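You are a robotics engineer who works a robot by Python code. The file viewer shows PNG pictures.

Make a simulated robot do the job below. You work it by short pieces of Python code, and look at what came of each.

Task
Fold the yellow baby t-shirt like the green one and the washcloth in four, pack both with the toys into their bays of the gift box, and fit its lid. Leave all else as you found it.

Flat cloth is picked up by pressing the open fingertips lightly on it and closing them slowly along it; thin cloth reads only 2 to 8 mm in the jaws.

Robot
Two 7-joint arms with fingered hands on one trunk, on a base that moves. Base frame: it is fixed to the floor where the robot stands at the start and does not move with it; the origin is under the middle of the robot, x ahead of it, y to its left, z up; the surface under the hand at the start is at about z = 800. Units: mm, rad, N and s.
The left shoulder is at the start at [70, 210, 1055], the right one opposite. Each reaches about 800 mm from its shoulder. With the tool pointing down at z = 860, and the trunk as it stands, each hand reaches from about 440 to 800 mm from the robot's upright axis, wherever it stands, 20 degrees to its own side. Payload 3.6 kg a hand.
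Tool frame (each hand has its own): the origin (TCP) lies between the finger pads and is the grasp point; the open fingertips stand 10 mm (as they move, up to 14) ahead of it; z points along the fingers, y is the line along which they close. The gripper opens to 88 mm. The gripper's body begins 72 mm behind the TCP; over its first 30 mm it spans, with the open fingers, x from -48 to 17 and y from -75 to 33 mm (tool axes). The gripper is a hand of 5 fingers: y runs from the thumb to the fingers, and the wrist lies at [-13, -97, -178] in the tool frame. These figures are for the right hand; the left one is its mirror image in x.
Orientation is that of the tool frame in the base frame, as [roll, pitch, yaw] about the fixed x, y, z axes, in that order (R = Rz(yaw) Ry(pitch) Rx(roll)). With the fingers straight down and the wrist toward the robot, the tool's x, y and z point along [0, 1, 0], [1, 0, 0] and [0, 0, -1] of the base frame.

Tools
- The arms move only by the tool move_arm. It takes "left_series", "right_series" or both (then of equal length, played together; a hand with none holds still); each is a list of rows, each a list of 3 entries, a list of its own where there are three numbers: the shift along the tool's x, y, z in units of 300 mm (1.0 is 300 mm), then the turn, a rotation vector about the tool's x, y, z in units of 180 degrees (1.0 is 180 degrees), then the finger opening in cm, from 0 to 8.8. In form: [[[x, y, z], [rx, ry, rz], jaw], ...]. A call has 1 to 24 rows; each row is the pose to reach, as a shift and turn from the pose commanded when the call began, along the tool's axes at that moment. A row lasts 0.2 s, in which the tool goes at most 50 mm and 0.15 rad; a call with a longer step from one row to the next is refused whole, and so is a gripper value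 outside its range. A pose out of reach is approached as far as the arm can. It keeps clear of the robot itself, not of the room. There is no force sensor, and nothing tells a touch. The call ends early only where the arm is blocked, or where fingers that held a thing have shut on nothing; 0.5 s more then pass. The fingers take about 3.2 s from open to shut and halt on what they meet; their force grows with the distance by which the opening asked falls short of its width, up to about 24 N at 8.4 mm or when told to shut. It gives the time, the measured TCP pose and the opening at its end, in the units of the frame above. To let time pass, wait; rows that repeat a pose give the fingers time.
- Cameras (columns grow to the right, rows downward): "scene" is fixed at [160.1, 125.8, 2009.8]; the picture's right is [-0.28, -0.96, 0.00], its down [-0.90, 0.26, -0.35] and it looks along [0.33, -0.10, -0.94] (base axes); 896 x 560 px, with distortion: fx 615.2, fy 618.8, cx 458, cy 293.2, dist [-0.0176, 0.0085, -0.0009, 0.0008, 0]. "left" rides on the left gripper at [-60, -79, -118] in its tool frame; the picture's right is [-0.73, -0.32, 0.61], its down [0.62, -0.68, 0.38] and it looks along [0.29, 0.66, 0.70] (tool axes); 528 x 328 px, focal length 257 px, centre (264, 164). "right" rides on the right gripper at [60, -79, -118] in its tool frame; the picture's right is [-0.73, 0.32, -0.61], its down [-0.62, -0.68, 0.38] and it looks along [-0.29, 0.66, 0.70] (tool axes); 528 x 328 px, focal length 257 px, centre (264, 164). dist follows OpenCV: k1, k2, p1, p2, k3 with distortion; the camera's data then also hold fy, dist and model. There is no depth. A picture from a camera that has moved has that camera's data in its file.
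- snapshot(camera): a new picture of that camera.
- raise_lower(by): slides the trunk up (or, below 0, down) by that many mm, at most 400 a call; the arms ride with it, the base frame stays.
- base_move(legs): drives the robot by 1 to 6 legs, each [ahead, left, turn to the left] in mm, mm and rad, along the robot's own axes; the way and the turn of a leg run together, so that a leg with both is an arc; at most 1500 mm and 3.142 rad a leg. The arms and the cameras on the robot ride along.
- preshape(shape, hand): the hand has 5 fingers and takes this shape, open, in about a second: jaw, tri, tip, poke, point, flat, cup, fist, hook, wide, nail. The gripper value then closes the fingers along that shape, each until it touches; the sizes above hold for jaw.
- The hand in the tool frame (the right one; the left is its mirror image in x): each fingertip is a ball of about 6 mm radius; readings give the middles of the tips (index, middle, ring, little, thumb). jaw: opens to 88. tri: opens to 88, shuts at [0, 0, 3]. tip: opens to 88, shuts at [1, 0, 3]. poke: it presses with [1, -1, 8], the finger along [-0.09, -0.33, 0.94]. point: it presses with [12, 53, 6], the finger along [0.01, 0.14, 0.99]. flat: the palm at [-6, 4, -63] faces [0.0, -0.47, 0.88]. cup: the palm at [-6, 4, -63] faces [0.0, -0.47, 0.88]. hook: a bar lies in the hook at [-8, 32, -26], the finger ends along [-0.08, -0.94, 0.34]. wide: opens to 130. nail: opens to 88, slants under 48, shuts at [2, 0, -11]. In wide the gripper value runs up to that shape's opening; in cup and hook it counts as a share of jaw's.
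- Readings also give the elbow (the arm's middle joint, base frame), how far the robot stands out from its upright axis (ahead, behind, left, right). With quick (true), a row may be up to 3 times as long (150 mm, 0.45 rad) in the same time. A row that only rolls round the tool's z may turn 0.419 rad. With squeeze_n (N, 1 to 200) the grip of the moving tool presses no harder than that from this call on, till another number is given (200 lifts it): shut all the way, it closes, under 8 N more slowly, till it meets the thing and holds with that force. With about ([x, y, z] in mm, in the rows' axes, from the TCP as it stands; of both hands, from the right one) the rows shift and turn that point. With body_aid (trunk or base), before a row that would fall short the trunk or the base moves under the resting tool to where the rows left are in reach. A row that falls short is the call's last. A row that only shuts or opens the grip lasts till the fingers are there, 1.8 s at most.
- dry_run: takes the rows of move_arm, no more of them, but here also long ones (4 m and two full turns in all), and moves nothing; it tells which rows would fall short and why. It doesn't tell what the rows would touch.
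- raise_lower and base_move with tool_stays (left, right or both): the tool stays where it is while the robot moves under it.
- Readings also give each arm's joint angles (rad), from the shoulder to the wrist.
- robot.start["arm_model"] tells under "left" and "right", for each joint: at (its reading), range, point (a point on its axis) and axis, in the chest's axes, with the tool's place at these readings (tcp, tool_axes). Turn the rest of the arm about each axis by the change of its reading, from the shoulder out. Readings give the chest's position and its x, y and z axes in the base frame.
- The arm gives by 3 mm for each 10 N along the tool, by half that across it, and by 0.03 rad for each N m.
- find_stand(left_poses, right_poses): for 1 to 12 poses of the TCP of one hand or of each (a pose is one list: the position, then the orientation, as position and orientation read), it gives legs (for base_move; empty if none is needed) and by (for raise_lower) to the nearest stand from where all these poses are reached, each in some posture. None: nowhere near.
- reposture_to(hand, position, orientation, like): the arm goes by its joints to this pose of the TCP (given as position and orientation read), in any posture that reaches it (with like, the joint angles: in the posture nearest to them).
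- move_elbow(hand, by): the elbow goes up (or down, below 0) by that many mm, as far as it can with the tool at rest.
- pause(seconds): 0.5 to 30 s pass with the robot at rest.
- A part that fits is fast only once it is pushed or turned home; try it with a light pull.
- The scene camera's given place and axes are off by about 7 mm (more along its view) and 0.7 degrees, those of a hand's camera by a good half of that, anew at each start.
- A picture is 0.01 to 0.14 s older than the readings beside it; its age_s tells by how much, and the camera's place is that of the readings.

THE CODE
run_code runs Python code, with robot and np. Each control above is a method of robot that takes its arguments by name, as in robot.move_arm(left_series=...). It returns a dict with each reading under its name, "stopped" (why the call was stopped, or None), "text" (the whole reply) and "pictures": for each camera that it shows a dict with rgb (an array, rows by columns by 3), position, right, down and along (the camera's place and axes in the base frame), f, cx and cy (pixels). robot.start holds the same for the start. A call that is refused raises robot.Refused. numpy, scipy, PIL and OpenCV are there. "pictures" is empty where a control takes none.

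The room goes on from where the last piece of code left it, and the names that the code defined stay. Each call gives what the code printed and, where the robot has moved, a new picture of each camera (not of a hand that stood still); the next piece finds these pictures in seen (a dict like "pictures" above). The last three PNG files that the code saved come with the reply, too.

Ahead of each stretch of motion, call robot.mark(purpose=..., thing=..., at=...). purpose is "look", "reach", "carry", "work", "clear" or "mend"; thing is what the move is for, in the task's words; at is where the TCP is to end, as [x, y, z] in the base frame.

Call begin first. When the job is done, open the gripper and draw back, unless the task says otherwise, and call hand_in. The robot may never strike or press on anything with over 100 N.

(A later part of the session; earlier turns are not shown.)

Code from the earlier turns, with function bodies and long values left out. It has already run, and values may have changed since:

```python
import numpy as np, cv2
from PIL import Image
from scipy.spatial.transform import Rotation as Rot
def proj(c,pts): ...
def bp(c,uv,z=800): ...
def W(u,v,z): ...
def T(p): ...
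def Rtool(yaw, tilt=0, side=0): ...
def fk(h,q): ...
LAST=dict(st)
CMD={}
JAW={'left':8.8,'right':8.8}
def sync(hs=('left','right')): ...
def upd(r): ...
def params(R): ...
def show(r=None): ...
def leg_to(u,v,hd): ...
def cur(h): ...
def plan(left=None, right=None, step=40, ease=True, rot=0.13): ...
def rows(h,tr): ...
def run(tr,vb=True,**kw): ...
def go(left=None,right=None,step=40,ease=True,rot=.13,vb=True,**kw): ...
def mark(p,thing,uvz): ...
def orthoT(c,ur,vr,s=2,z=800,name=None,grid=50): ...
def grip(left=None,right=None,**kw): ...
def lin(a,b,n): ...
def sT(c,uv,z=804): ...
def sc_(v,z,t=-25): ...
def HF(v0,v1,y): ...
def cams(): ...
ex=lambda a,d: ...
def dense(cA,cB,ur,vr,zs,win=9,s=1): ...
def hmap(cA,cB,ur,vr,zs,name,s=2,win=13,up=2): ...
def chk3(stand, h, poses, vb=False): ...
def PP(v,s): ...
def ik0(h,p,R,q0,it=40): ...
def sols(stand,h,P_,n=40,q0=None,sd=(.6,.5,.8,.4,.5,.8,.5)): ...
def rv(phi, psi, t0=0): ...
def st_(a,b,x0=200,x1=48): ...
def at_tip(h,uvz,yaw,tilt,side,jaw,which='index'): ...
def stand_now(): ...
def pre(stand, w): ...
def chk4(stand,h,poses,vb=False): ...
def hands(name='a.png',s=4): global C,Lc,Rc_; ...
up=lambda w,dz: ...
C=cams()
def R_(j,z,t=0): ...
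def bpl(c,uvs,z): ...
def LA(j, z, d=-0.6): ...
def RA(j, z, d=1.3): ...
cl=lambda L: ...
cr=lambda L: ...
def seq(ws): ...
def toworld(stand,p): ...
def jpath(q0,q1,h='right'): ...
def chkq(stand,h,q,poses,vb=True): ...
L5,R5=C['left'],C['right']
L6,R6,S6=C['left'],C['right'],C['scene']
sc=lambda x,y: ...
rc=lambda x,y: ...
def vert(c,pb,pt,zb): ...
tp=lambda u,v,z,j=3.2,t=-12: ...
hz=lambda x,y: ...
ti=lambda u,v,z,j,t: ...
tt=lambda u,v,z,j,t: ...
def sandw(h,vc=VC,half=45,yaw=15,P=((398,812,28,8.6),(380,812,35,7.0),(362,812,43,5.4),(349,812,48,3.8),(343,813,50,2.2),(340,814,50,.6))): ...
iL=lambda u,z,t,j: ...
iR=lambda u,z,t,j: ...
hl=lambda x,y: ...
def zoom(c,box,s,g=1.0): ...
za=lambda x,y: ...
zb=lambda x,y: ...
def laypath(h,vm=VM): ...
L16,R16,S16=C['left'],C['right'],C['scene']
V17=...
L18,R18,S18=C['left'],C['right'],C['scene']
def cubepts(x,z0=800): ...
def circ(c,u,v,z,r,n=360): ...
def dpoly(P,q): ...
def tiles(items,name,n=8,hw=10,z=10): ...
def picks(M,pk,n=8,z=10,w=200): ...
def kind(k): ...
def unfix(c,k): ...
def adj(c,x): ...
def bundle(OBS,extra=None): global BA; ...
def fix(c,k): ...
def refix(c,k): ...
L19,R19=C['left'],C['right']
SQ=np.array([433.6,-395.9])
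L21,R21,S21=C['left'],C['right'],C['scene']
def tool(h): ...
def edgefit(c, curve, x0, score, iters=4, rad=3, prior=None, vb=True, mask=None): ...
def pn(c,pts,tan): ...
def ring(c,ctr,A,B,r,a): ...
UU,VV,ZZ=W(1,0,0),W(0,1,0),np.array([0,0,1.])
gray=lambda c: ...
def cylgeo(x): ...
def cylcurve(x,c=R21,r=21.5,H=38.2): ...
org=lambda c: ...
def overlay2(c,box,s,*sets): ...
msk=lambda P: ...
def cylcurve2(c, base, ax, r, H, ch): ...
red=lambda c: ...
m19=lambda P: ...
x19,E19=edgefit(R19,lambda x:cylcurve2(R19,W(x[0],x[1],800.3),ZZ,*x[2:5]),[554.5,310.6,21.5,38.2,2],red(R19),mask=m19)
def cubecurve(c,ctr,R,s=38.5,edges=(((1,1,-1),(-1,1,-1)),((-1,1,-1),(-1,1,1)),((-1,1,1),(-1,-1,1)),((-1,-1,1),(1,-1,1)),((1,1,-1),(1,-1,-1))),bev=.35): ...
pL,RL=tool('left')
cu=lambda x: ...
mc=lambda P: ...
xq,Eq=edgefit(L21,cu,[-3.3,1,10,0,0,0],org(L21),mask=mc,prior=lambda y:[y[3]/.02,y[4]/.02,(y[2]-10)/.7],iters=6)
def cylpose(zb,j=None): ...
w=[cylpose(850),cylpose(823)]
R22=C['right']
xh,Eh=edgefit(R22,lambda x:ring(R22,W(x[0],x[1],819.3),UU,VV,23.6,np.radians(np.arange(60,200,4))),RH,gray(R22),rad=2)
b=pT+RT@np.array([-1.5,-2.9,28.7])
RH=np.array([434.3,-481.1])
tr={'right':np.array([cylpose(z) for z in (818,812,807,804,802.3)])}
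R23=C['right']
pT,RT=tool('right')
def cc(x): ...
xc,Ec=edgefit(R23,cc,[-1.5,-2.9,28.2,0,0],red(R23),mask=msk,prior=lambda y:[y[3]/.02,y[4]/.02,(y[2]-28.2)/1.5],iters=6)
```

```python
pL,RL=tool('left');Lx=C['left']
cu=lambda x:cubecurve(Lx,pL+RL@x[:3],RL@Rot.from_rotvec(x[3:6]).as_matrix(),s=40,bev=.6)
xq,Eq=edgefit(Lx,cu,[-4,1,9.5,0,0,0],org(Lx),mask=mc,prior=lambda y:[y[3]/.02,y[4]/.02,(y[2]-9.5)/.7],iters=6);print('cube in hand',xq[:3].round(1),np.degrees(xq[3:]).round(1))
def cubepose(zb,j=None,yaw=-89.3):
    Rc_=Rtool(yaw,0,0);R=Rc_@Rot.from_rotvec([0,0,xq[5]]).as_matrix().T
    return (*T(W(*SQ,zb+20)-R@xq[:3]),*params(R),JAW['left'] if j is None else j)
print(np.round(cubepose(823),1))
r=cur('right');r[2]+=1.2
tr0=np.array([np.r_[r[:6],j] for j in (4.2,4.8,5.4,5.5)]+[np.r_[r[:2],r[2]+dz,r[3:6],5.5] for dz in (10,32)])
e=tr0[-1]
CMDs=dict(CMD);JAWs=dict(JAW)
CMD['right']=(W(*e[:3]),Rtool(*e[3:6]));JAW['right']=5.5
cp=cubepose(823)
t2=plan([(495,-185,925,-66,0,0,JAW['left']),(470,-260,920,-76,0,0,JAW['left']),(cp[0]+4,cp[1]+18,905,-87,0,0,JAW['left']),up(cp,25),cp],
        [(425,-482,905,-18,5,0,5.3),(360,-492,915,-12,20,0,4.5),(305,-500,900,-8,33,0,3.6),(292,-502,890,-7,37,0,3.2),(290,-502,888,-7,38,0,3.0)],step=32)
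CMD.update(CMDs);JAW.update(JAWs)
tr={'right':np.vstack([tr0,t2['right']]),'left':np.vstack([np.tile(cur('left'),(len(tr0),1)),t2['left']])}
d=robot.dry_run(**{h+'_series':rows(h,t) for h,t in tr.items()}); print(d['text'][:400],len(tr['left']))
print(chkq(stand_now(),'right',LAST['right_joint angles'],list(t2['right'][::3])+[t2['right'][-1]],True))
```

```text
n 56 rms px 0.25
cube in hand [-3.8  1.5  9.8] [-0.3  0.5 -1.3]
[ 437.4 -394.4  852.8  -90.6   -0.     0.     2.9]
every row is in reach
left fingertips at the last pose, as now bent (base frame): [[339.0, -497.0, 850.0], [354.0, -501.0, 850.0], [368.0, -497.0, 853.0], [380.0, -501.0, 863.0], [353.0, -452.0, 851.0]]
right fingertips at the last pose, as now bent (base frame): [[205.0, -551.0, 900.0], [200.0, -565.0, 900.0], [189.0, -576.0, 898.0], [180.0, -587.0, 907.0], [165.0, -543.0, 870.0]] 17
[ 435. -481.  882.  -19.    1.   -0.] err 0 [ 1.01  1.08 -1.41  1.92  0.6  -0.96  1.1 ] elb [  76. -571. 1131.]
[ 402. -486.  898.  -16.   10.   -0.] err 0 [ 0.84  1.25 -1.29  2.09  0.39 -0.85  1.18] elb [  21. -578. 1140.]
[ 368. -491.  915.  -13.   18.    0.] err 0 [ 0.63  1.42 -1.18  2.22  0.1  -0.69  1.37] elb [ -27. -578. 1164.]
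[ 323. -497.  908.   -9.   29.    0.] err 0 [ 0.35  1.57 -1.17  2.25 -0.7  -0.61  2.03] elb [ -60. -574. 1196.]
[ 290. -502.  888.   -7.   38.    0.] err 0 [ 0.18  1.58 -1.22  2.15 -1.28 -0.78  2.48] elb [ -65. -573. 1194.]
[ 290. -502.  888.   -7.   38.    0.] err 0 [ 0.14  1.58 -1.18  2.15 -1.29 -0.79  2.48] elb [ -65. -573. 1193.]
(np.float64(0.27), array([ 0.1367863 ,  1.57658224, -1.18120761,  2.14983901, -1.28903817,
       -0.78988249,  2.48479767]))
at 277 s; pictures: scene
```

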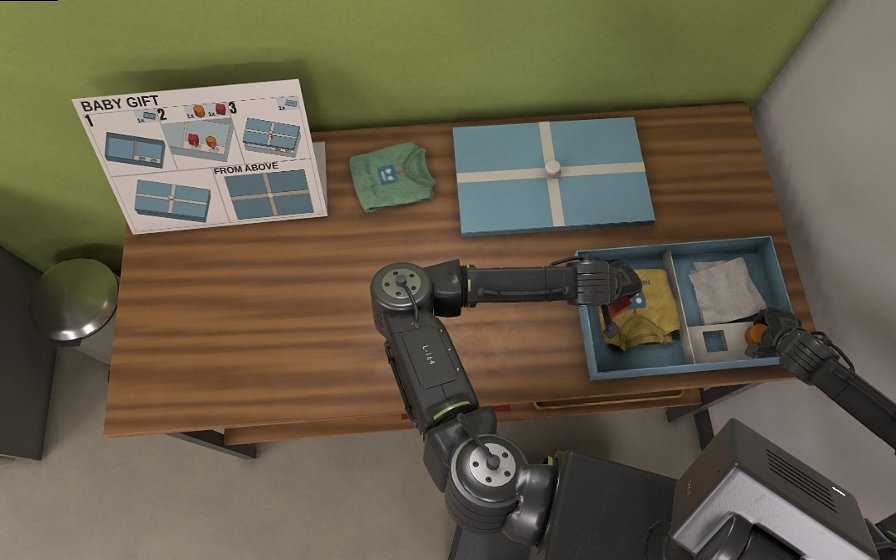

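```python
def sqcurve(c,x,z=819.3,sides=(0,1,2,3)):
    u,v,a,s=x[:4];e1=np.array([np.cos(np.radians(a)),np.sin(np.radians(a))]);e2=np.array([-e1[1],e1[0]]);o=[]
    for k in sides:
        n,t=((e1,e2),(e2,e1),(-e1,e2),(-e2,e1))[k];tt_=np.linspace(-.4,.4,18)[:,None]
        p=np.array([u,v])+n*s/2+t*s*tt_;o.append(pn(c,np.array([W(*q,z) for q in p]),np.tile(W(*t,0),(18,1))))
    return np.vstack([a for a,b in o]),np.vstack([b for a,b in o])
for c in (R21,R22,R23): print(edgefit(c,lambda x:sqcurve(c,x),[*SQ,.6,43.3],gray(c),rad=1.5)[0].round(2))
mark('clear','cylinder',tr['right'][-1]); r=run({'right':tr['right'][:6]},vb=False)
if not r['stopped']:
    mark('carry','cube',cp); r=run({h:t[6:] for h,t in tr.items()})
hands('h0.png')
```

```text
n 72 rms px 0.14
[ 4.3368e+02 -3.9609e+02  4.2000e-01  4.3280e+01]
n 72 rms px 0.18
[ 433.52 -395.94    0.45   43.3 ]
n 72 rms px 0.21
[ 4.3354e+02 -3.9585e+02  3.4000e-01  4.3270e+01]
left uvz [ 437.5 -395.1  853.2] ang [-90.5  -0.1   0.1] open 35.0 dev [ 0.1 -0.7  0.4] q [ 1.13 -0.   -1.56  1.19  1.15 -0.78 -0.01] elb [ 423.  -10. 1086.]
right uvz [ 289.8 -502.2  887.8] ang [-6.8 37.9  0.1] open 30.4 dev [-0.2 -0.2 -0.2] q [ 0.63  1.59 -1.68  2.17 -1.3  -0.8   2.48] elb [ -64. -574. 1195.]
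t 283.3 stop None base [ 36. -58.] -20.0 chest z 1216.4
at 283 s; pictures: scene, right, left, h0.png
```

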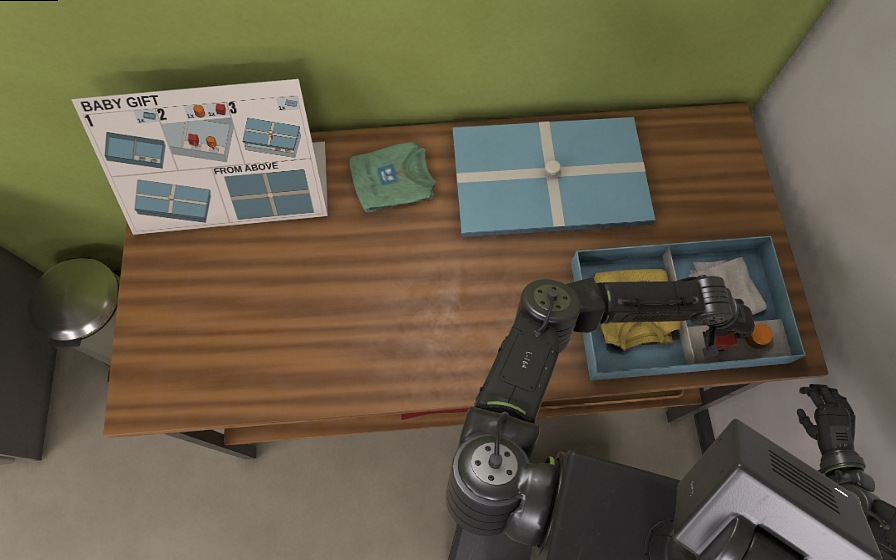

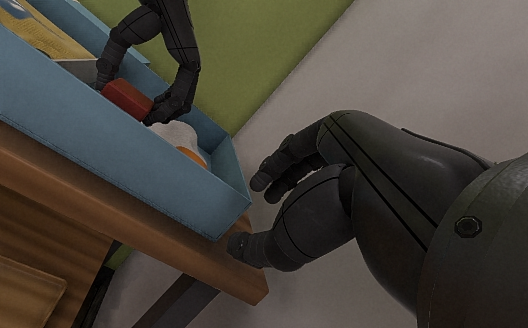

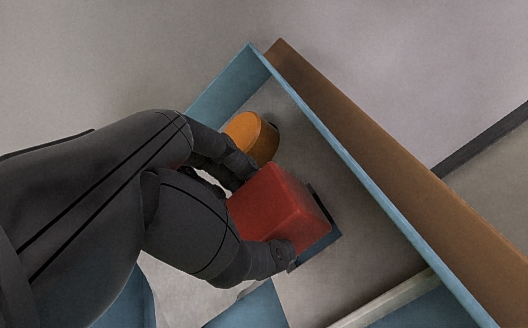

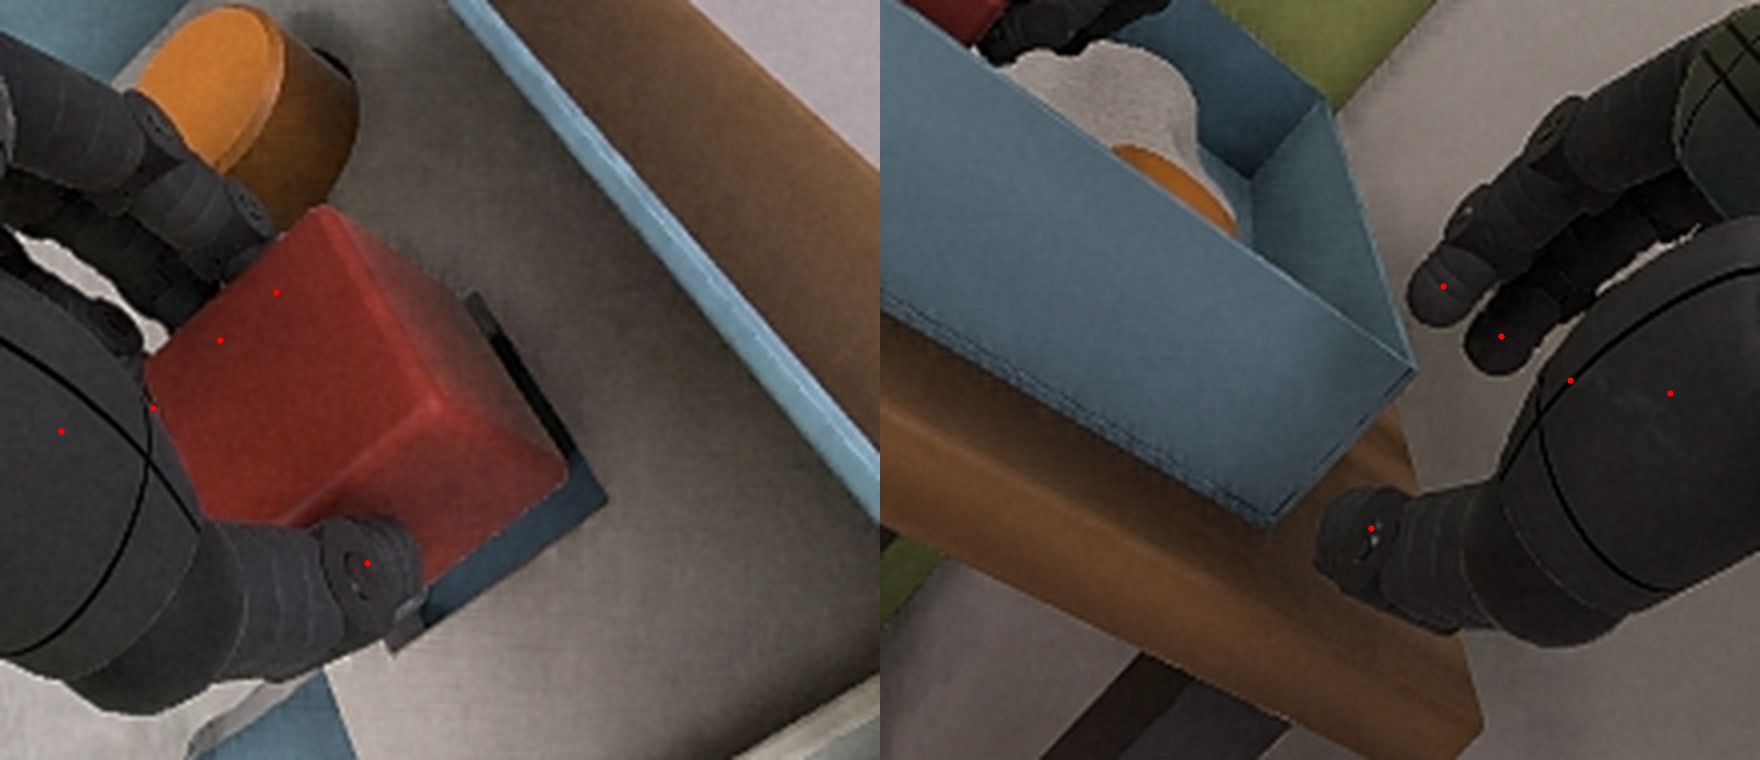

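```python
L24,R24,S24=C['left'],C['right'],C['scene']
pL,RL=tool('left');Lx=L24
xq2,Eq=edgefit(Lx,cu,xq,org(Lx),mask=mc,prior=lambda y:[y[3]/.02,y[4]/.02,(y[2]-9.7)/.5],iters=5,rad=2)
ctr=T(pL+RL@xq2[:3]);yq=params(RL@Rot.from_rotvec(xq2[3:]).as_matrix());print('cube',ctr.round(1),np.round(yq,1))
xs,Es=edgefit(Lx,lambda x:sqcurve(Lx,[*x,43.3],sides=(1,2)),[*SQ,.4],gray(Lx),rad=2.5,mask=lambda P:P[:,0]>297);print('hole',xs.round(1))
Image.fromarray(overlay2(Lx,(240,150,360,290),8,cu(xq2)[0],Es)).save('a.png')
dv=xs[:2]-ctr[:2];dy=(xs[2]-90)-yq[0];print(dv.round(1),round(dy,1))
if np.abs(dv).max()<2.5 and abs(dy)<2.5:
    l=cur('left');l[:2]+=dv;l[3]+=dy
    tr={'left':np.array([up(l,d) for d in (-1,-6,-11,-16,-19,-20.5)])}
    mark('carry','cube',tr['left'][-1]); run(tr)
    hands('h0.png'); pL,RL=tool('left');Lx=C['left']
    print('cube centre',T(pL+RL@xq2[:3]).round(1))
```

```text
n 65 rms px 0.27
cube [ 433.5 -397.2  843.5] [-87.8   0.5   0.3]
n 34 rms px 0.19
hole [ 434.  -395.2    0.6]
[0.5 1.9] -1.6
left uvz [ 438.3 -393.   833. ] ang [-92.   -0.2   0.1] open 35.0 dev [ 0.4 -0.5  0.7] q [ 1.09 -0.02 -1.56  1.14  1.18 -0.75 -0.1 ] elb [ 418.  -11. 1076.]
right uvz [ 289.9 -502.2  887.8] ang [-6.8 37.9  0.1] open 30.4 dev [-0.1 -0.2 -0.2] q [ 0.63  1.59 -1.68  2.17 -1.3  -0.8   2.48] elb [ -64. -574. 1195.]
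t 285.2 stop None base [ 36. -58.] -20.0 chest z 1216.4
cube centre [ 434.2 -394.9  823.3]
at 285 s; pictures: scene, left, a.png, h0.png
```

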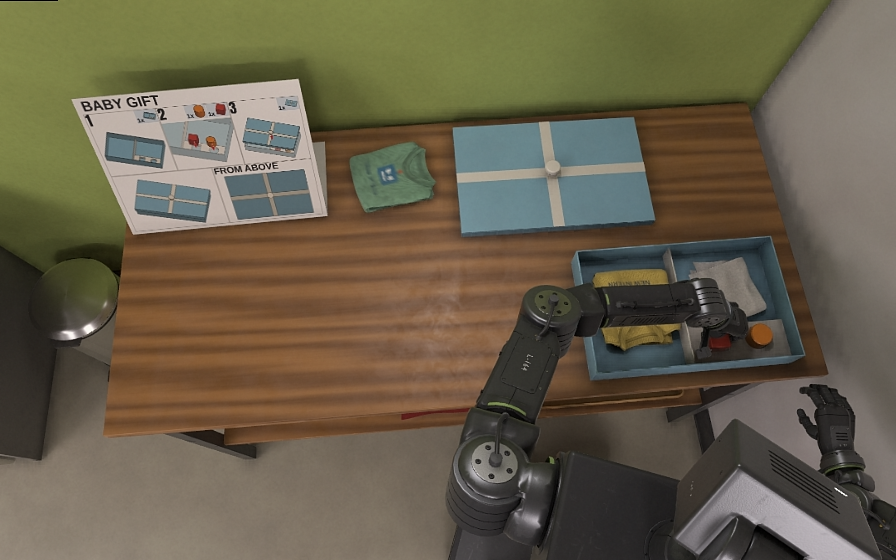

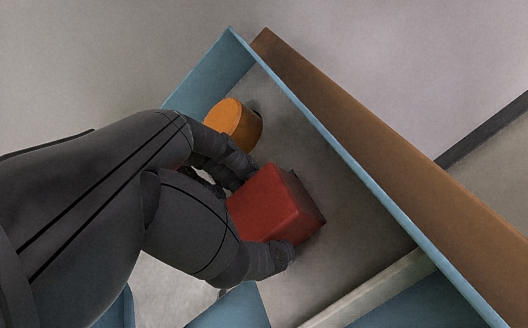

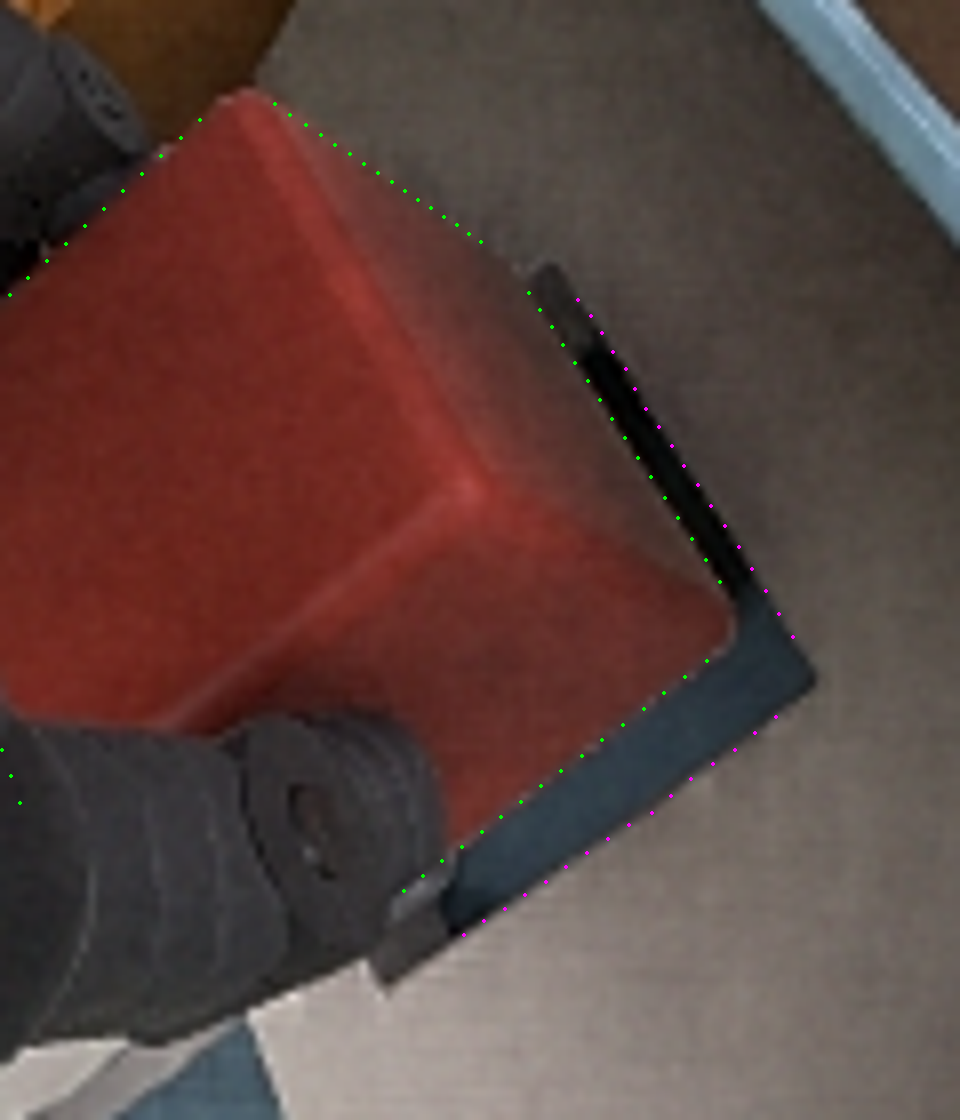

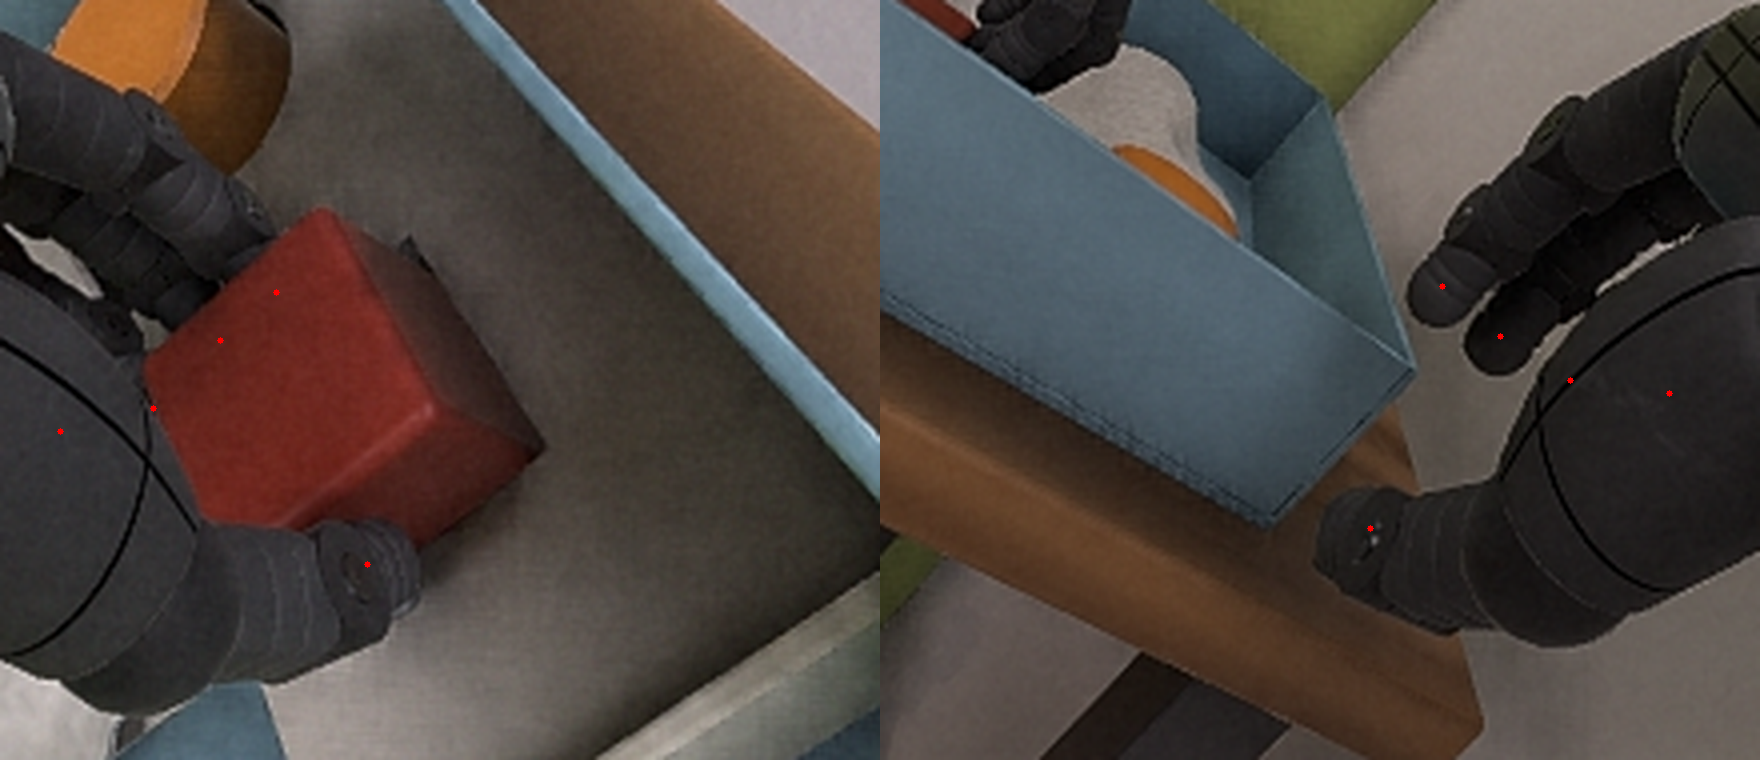

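```python
orthoT(R21,(450,650),(-550,-340),6,806,'a.png',grid=20)
Image.fromarray(np.hstack([zoom(R21,(115,55,185,105),12,.8),zoom(R22,(120,0,190,50),12,.8)])).save('b.png')
Image.fromarray(zoom(L21,(235,0,355,120),9,.8)).save('c.png')
```

```text
at 285 s; pictures: a.png, b.png, c.png
```

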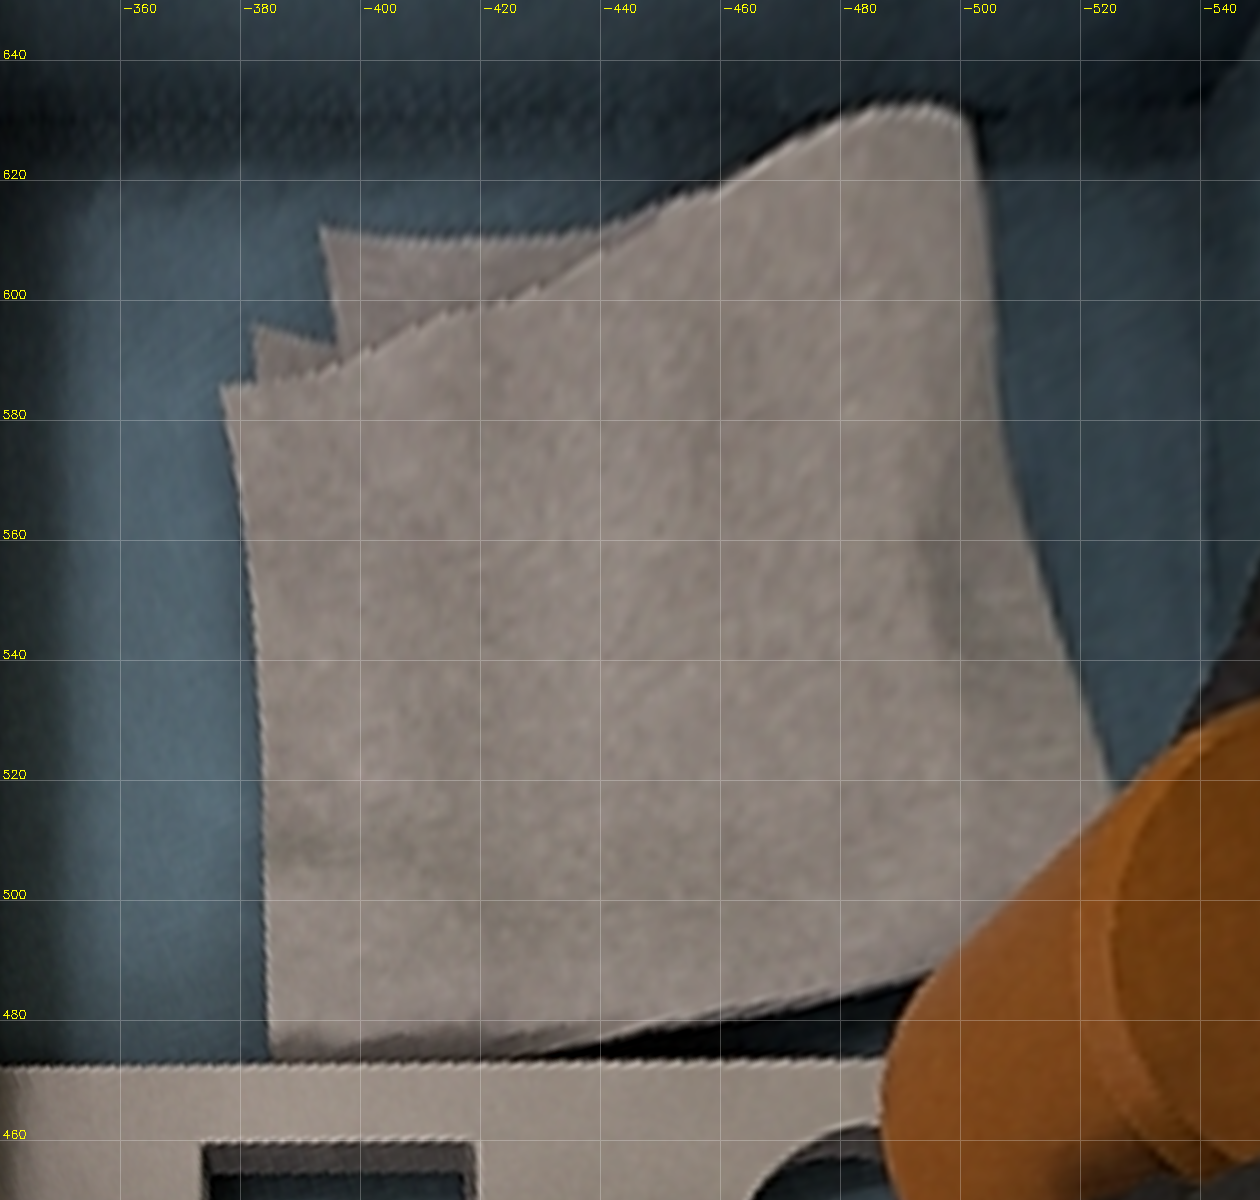

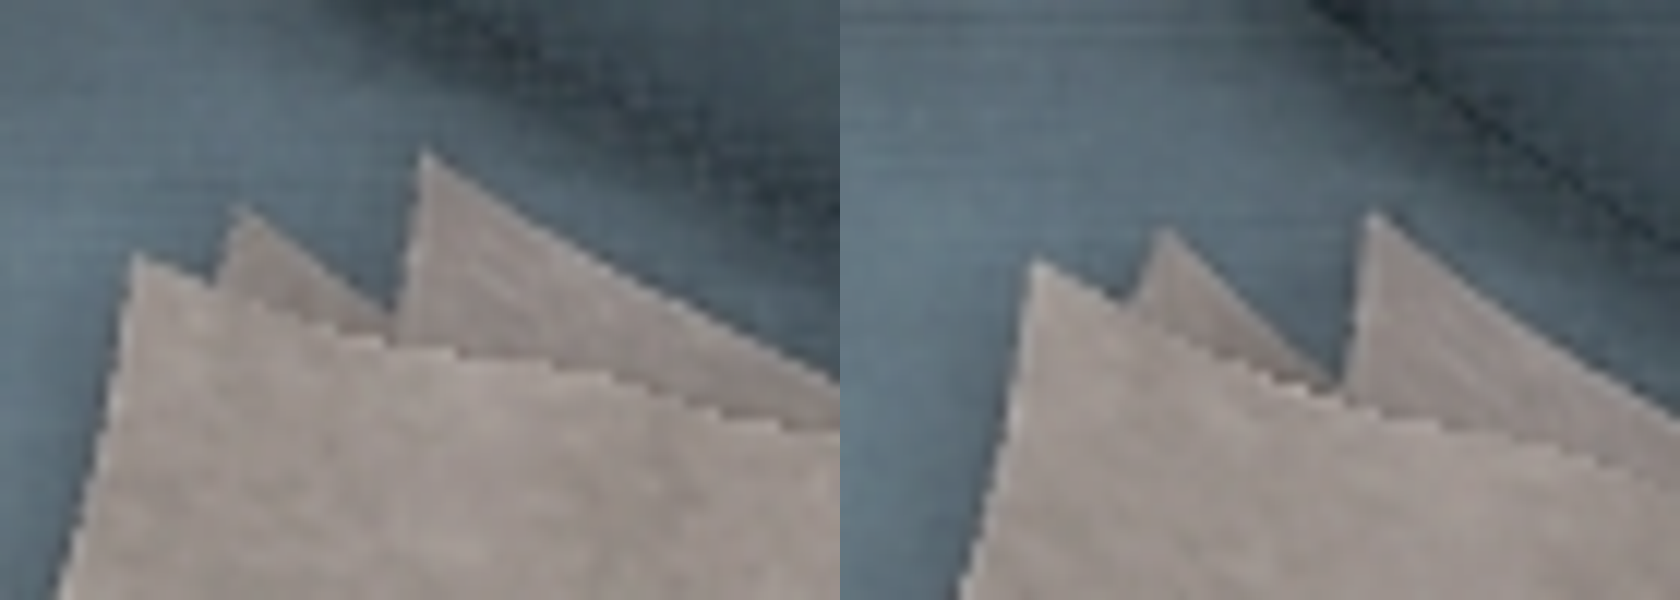

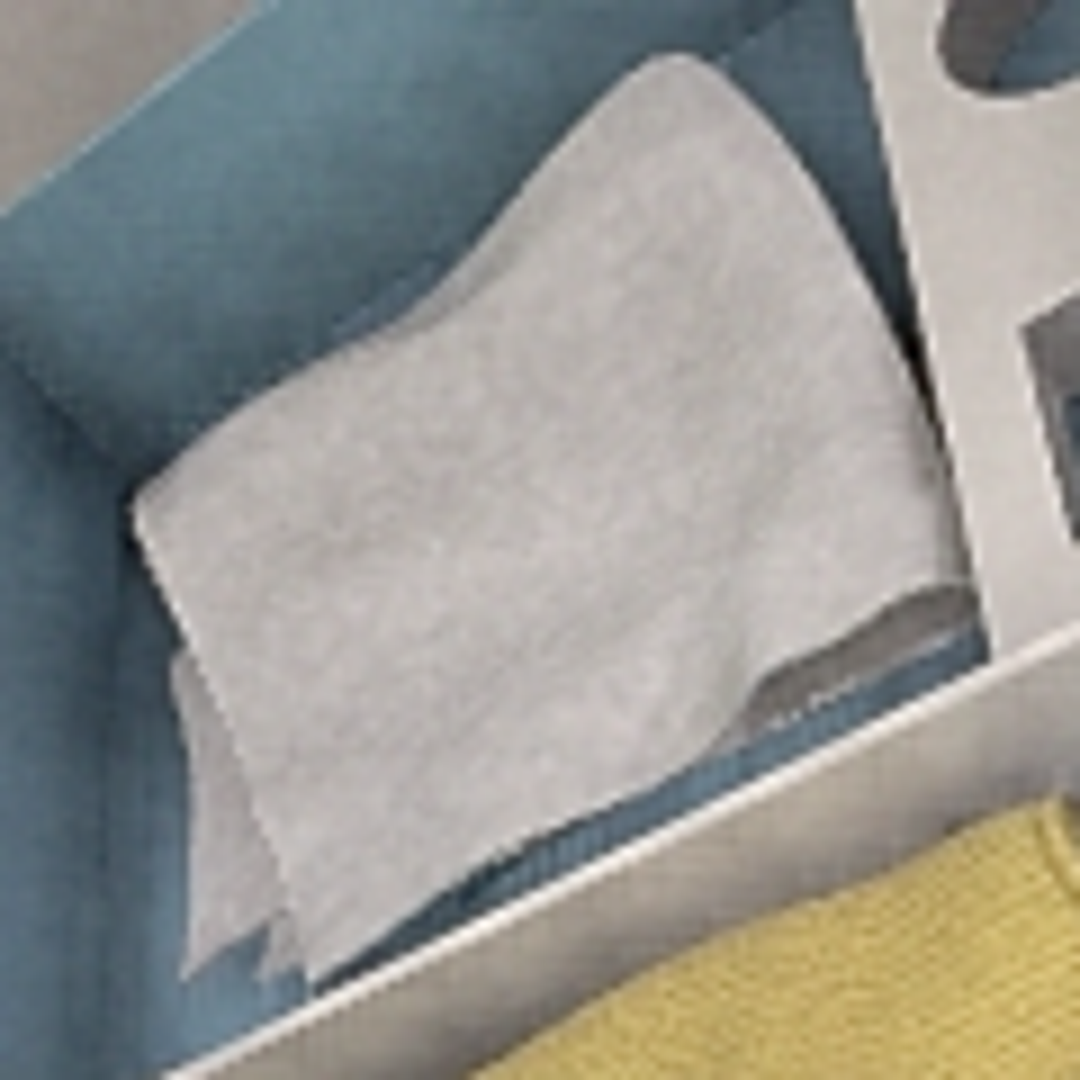

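```python
Rp=refix(R6,'right');Lp=refix(V17['left'],'left');Rq=refix(R16,'right')
k0=W(841.4,-114.8,835)
ims=[]
for c in (refix(R5,'right'),Rp,Rq,Lp):
    p=proj(c,k0)[0].round().astype(int); ims.append(zoom(c,(p[0]-20,p[1]-20,p[0]+20,p[1]+20),11)); print(p,T(c['position']).round())
Image.fromarray(np.hstack(ims)).save('a.png')
KV=(refix(R5,'right'),Rp,Rq,Lp)
def kn(c,z,r): return ring(c,W(841.4,-114.8,z),UU,VV,r,np.linspace(0,6.28,30))[0]
ims=[]
for c in KV:
    p=proj(c,k0)[0].round().astype(int); ims.append(overlay2(c,(p[0]-20,p[1]-20,p[0]+20,p[1]+20),11,kn(c,847,16),kn(c,822.5,12)))
Image.fromarray(np.hstack(ims)).save('b.png')
s=stand_now()
for st in (s,s+[0,0,0,-100],s+[0,0,0,-180],np.array([75,-40,-20,1120]),np.array([75,-60,-10,1120]),np.array([75,-100,-15,1120])):
    out=[]
    for y,t in ((-20,0),(-20,15),(-20,25),(-35,15)):
        q=np.array([1.3,.6,-1.6,1.0,.8,-.7,.6])
        c,q3=chkq(st,'left',q,[(700,-150,920,y,t,0),(841,-115,900,y,t,0),(841,-115,838,y,t,0)],False)
        c2,q3=chkq(st,'left',[1.2,.3,-1.6,1.5,.6,-1,1.0],[(600,-250,920,y,t,0),(507,-340,920,y,t,0),(507,-340,875,y,t,0)],False); out.append((float(c),float(c2)))
    print(st.round(),out)
```

```text
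[328 106] [ 416.   56. 1022.]
[303 124] [ 432.   42. 1078.]
[248  85] [ 331. -270. 1050.]
[216  52] [ 402.  168. 1016.]
[  36.  -58.  -20. 1216.] [(-0.73, 0.19), (-0.26, 0.05), (-0.26, 0.09), (-0.44, 0.17)]
[  36.  -58.  -20. 1116.] [(-0.28, 0.21), (0.2, 0.11), (0.34, 0.0), (0.01, 0.21)]
[  36.  -58.  -20. 1036.] [(-0.17, 0.22), (0.3, 0.16), (0.29, 0.08), (0.23, 0.25)]
[  75  -40  -20 1120] [(0.11, 0.19), (0.25, 0.08), (0.22, -0.07), (0.45, 0.16)]
[  75  -60  -10 1120] [(-0.3, 0.15), (0.2, 0.08), (0.31, -0.07), (0.04, 0.2)]
[  75 -100  -15 1120] [(0.11, 0.21), (0.31, 0.08), (0.3, -0.06), (0.42, 0.16)]
at 285 s; pictures: a.png, b.png
```

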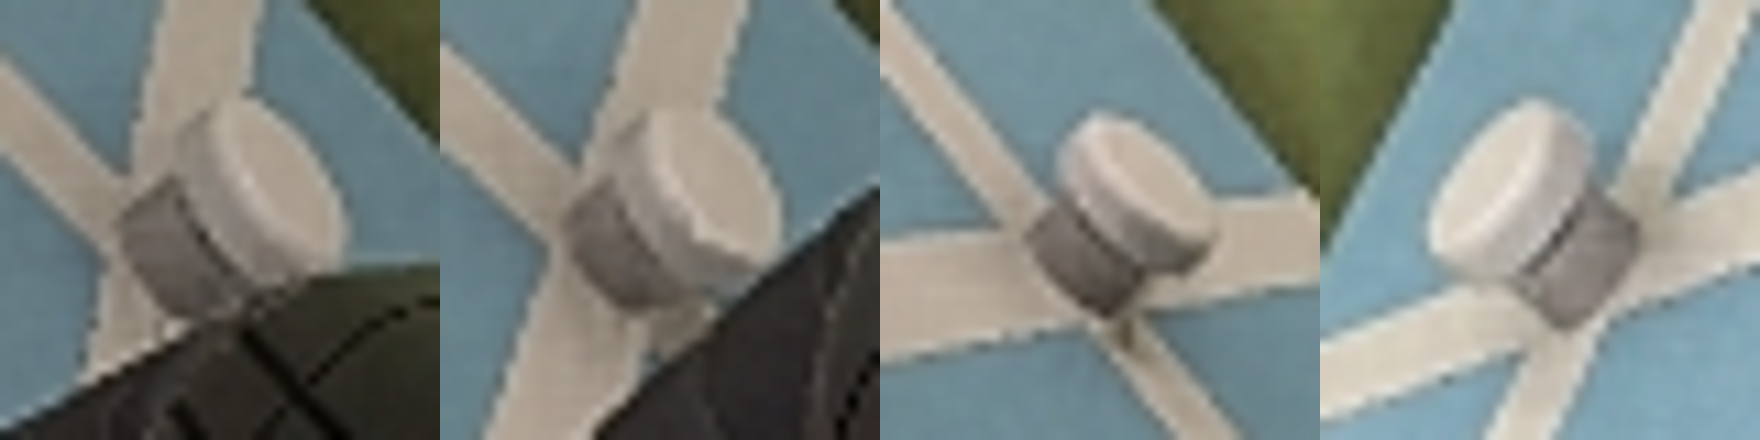

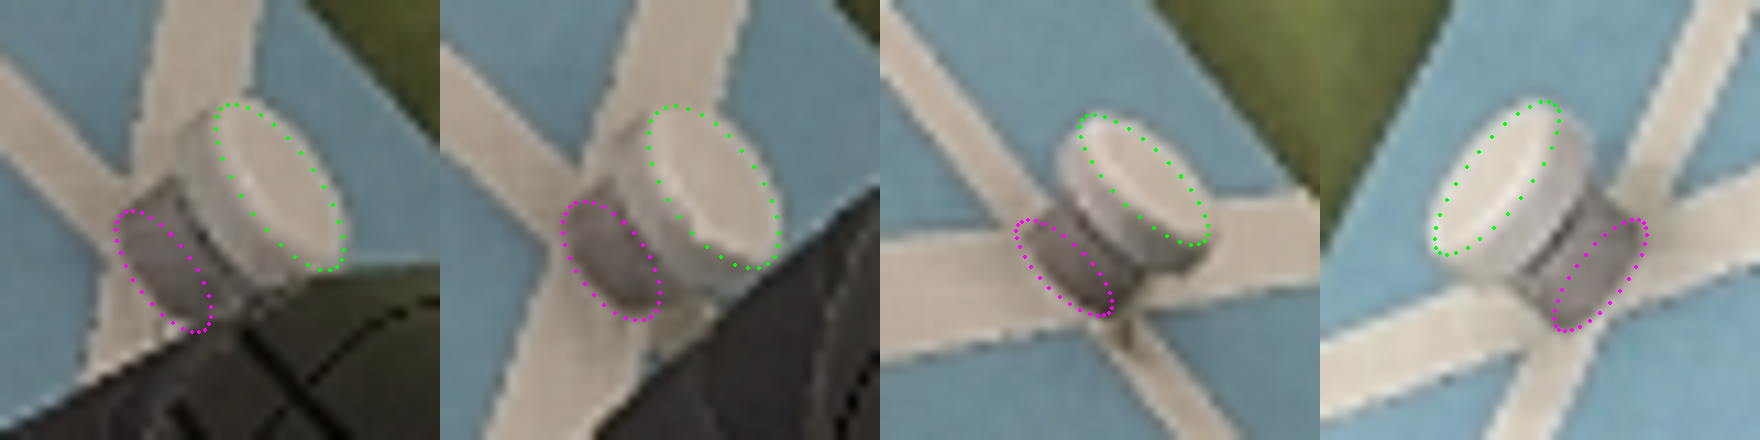

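```python
for st in ((36,-58,-40,1216),(45,-45,-40,1216),(50,-40,-45,1216),(45,-45,-40,1140),(45,-45,-33,1120),(36,-58,-35,1100),(36,-58,-30,1060)):
    st=np.array(st,float);out=[]
    for y in (-20,-35):
        q=np.array([1.3,.6,-1.6,1.0,.8,-.7,.6])
        c,q3=chkq(st,'left',q,[(700,-150,920,y,0,0),(841,-115,900,y,0,0),(841,-115,832,y,0,0)],False)
        c2,q4_=chkq(st,'left',[1.2,.3,-1.6,1.5,.6,-1,1.0],[(600,-250,920,y,0,0),(507,-340,920,y,0,0),(507,-340,865,y,0,0)],False); out.append((float(c),round(q3[3],2),float(c2)))
    cr,q5=chkq(st,'right',LAST['right_joint angles'],[cur('right')],False)
    print(st.round(),out,'right stays',cr,toworld(st,fk('right',q5)[2][3]).round())
# base outline from an earlier picture
print([ (T(bp(S18,x,z))[:2]-[-18,483]).round() for z in (250,) for x in ((252,555),(262,525),(300,511),(380,505),(400,508))])
print([ (T(bp(S16,x,z))[:2]-[-54,-72]).round() for z in (150,250,350) for x in ((520,504),(580,502),(612,515),(625,545))])
```

```text
[  36.  -58.  -40. 1216.] [(0.2, np.float64(0.65), 0.12), (0.04, np.float64(0.49), 0.19)] right stays 0.5 [-160. -522. 1092.]
[  45.  -45.  -40. 1216.] [(0.27, np.float64(0.72), 0.12), (0.15, np.float64(0.6), 0.19)] right stays 0.52 [-159. -507. 1097.]
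[  50.  -40.  -45. 1216.] [(0.34, np.float64(0.89), 0.1), (0.35, np.float64(0.8), 0.16)] right stays 0.58 [-168. -486. 1077.]
[  45.  -45.  -40. 1140.] [(0.24, np.float64(0.96), 0.14), (0.38, np.float64(0.87), 0.2)] right stays 0.34 [-169. -520. 1069.]
[  45.  -45.  -33. 1120.] [(0.25, np.float64(0.79), 0.18), (0.24, np.float64(0.69), 0.24)] right stays 0.23 [-156. -531. 1098.]
[  36.  -58.  -35. 1100.] [(0.24, np.float64(0.84), 0.17), (0.29, np.float64(0.74), 0.24)] right stays 0.19 [-167. -543. 1066.]
[  36.  -58.  -30. 1060.] [(0.23, np.float64(0.72), 0.2), (0.14, np.float64(0.59), 0.26)] right stays 0.08 [-165. -541. 1074.]
[array([109., 219.]), array([182., 194.]), array([209.,  92.]), array([ 206., -125.]), array([ 194., -178.])]
[array([215.,  42.]), array([ 205., -131.]), array([ 162., -216.]), array([  81., -239.]), array([213.,  51.]), array([ 204., -112.]), array([ 163., -193.]), array([  86., -215.]), array([211.,  61.]), array([203., -93.]), array([ 165., -169.]), array([  92., -190.])]
at 285 s; pictures: none, as the robot has not moved
```

```python
l=cur('left')
tr0=np.array([np.r_[l[:6],j] for j in (4.0,4.6,5.1,5.2)]+[np.r_[l[0]+du,l[1]+dv,l[2]+dz,l[3:6],5.2] for du,dv,dz in ((0,0,10),(0,0,35),(6,8,65),(14,20,82))])
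mark('clear','cube',tr0[-1]); r=run({'left':tr0})
V25=cams()
KN=np.array([841.4,-114.8])
if not r['stopped']:
    mark('reach','lid',(*KN,900))
    r=upd(robot.base_move(legs=[leg_to(70,-48,-32)])); print(r['stopped']); sync(); JAW['left']=5.2; JAW['right']=3.04; show()
    l=cur('left')
    w=[(560,-330,930,-75,0,0,5.3),(740,-180,920,-42,0,0,5.5),(KN[0]-8,KN[1]-3,895,-28,0,0,5.6)]
    tr=plan(w,None,step=44)
    d=robot.dry_run(left_series=rows('left',tr['left'])); print(d['text'][:200],len(tr['left']))
    if d['text'].startswith('every'): run(tr)
    hands('h0.png')
    orthoT(C['scene'],(330,660),(-570,-110),3,825,'s0.png',grid=20)
```

```text
left uvz [ 451.  -373.2  914.3] ang [-92.   -0.2   0.1] open 50.9 dev [-0.9 -0.7  0. ] q [ 1.23  0.1  -1.5   1.36  1.23 -0.88 -0.  ] elb [ 448.   17. 1115.]
right uvz [ 289.8 -502.3  887.8] ang [-6.8 37.9  0.1] open 30.4 dev [-0.2 -0.3 -0.2] q [ 0.63  1.59 -1.68  2.17 -1.3  -0.8   2.48] elb [ -64. -574. 1196.]
t 288.3 stop None base [ 36. -58.] -20.0 chest z 1216.5
None
left uvz [ 412.3 -440.   914.3] ang [-103.8   -0.2    0. ] open 50.9 dev [0. 0. 0.] q [ 1.23  0.1  -1.5   1.36  1.23 -0.89 -0.  ] elb [ 488.  -58. 1115.]
right uvz [ 227.9 -534.   887.8] ang [-18.5  37.9   0.1] open 30.4 dev [0. 0. 0.] q [ 0.63  1.59 -1.68  2.17 -1.3  -0.8   2.48] elb [-134. -532. 1195.]
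t 289.8 stop None base [ 68. -49.] -31.6 chest z 1216.5
every row is in reach
left fingertips at the last pose, as now bent (base frame): [[815.0, -305.0, 892.0], [823.0, -294.0, 892.0], [832.0, -284.0, 895.0], [842.0, -275.0, 905.0], [768.0, -261.0, 893.0 14
left uvz [ 833.5 -117.3  895.2] ang [-28.    0.3  -0.2] open 53.9 dev [0.1 0.5 0.2] q [ 1.18  0.73 -1.32  1.    1.07 -0.79  0.44] elb [ 532.  128. 1129.]
right uvz [ 227.9 -533.5  888.1] ang [-18.5  37.9  -0. ] open 30.4 dev [-0.   0.5  0.3] q [ 0.63  1.59 -1.68  2.17 -1.3  -0.8   2.48] elb [-134. -532. 1195.]
t 293.9 stop None base [ 68. -49.] -31.6 chest z 1216.0
at 294 s; pictures: scene, right, left, h0.png, s0.png
```

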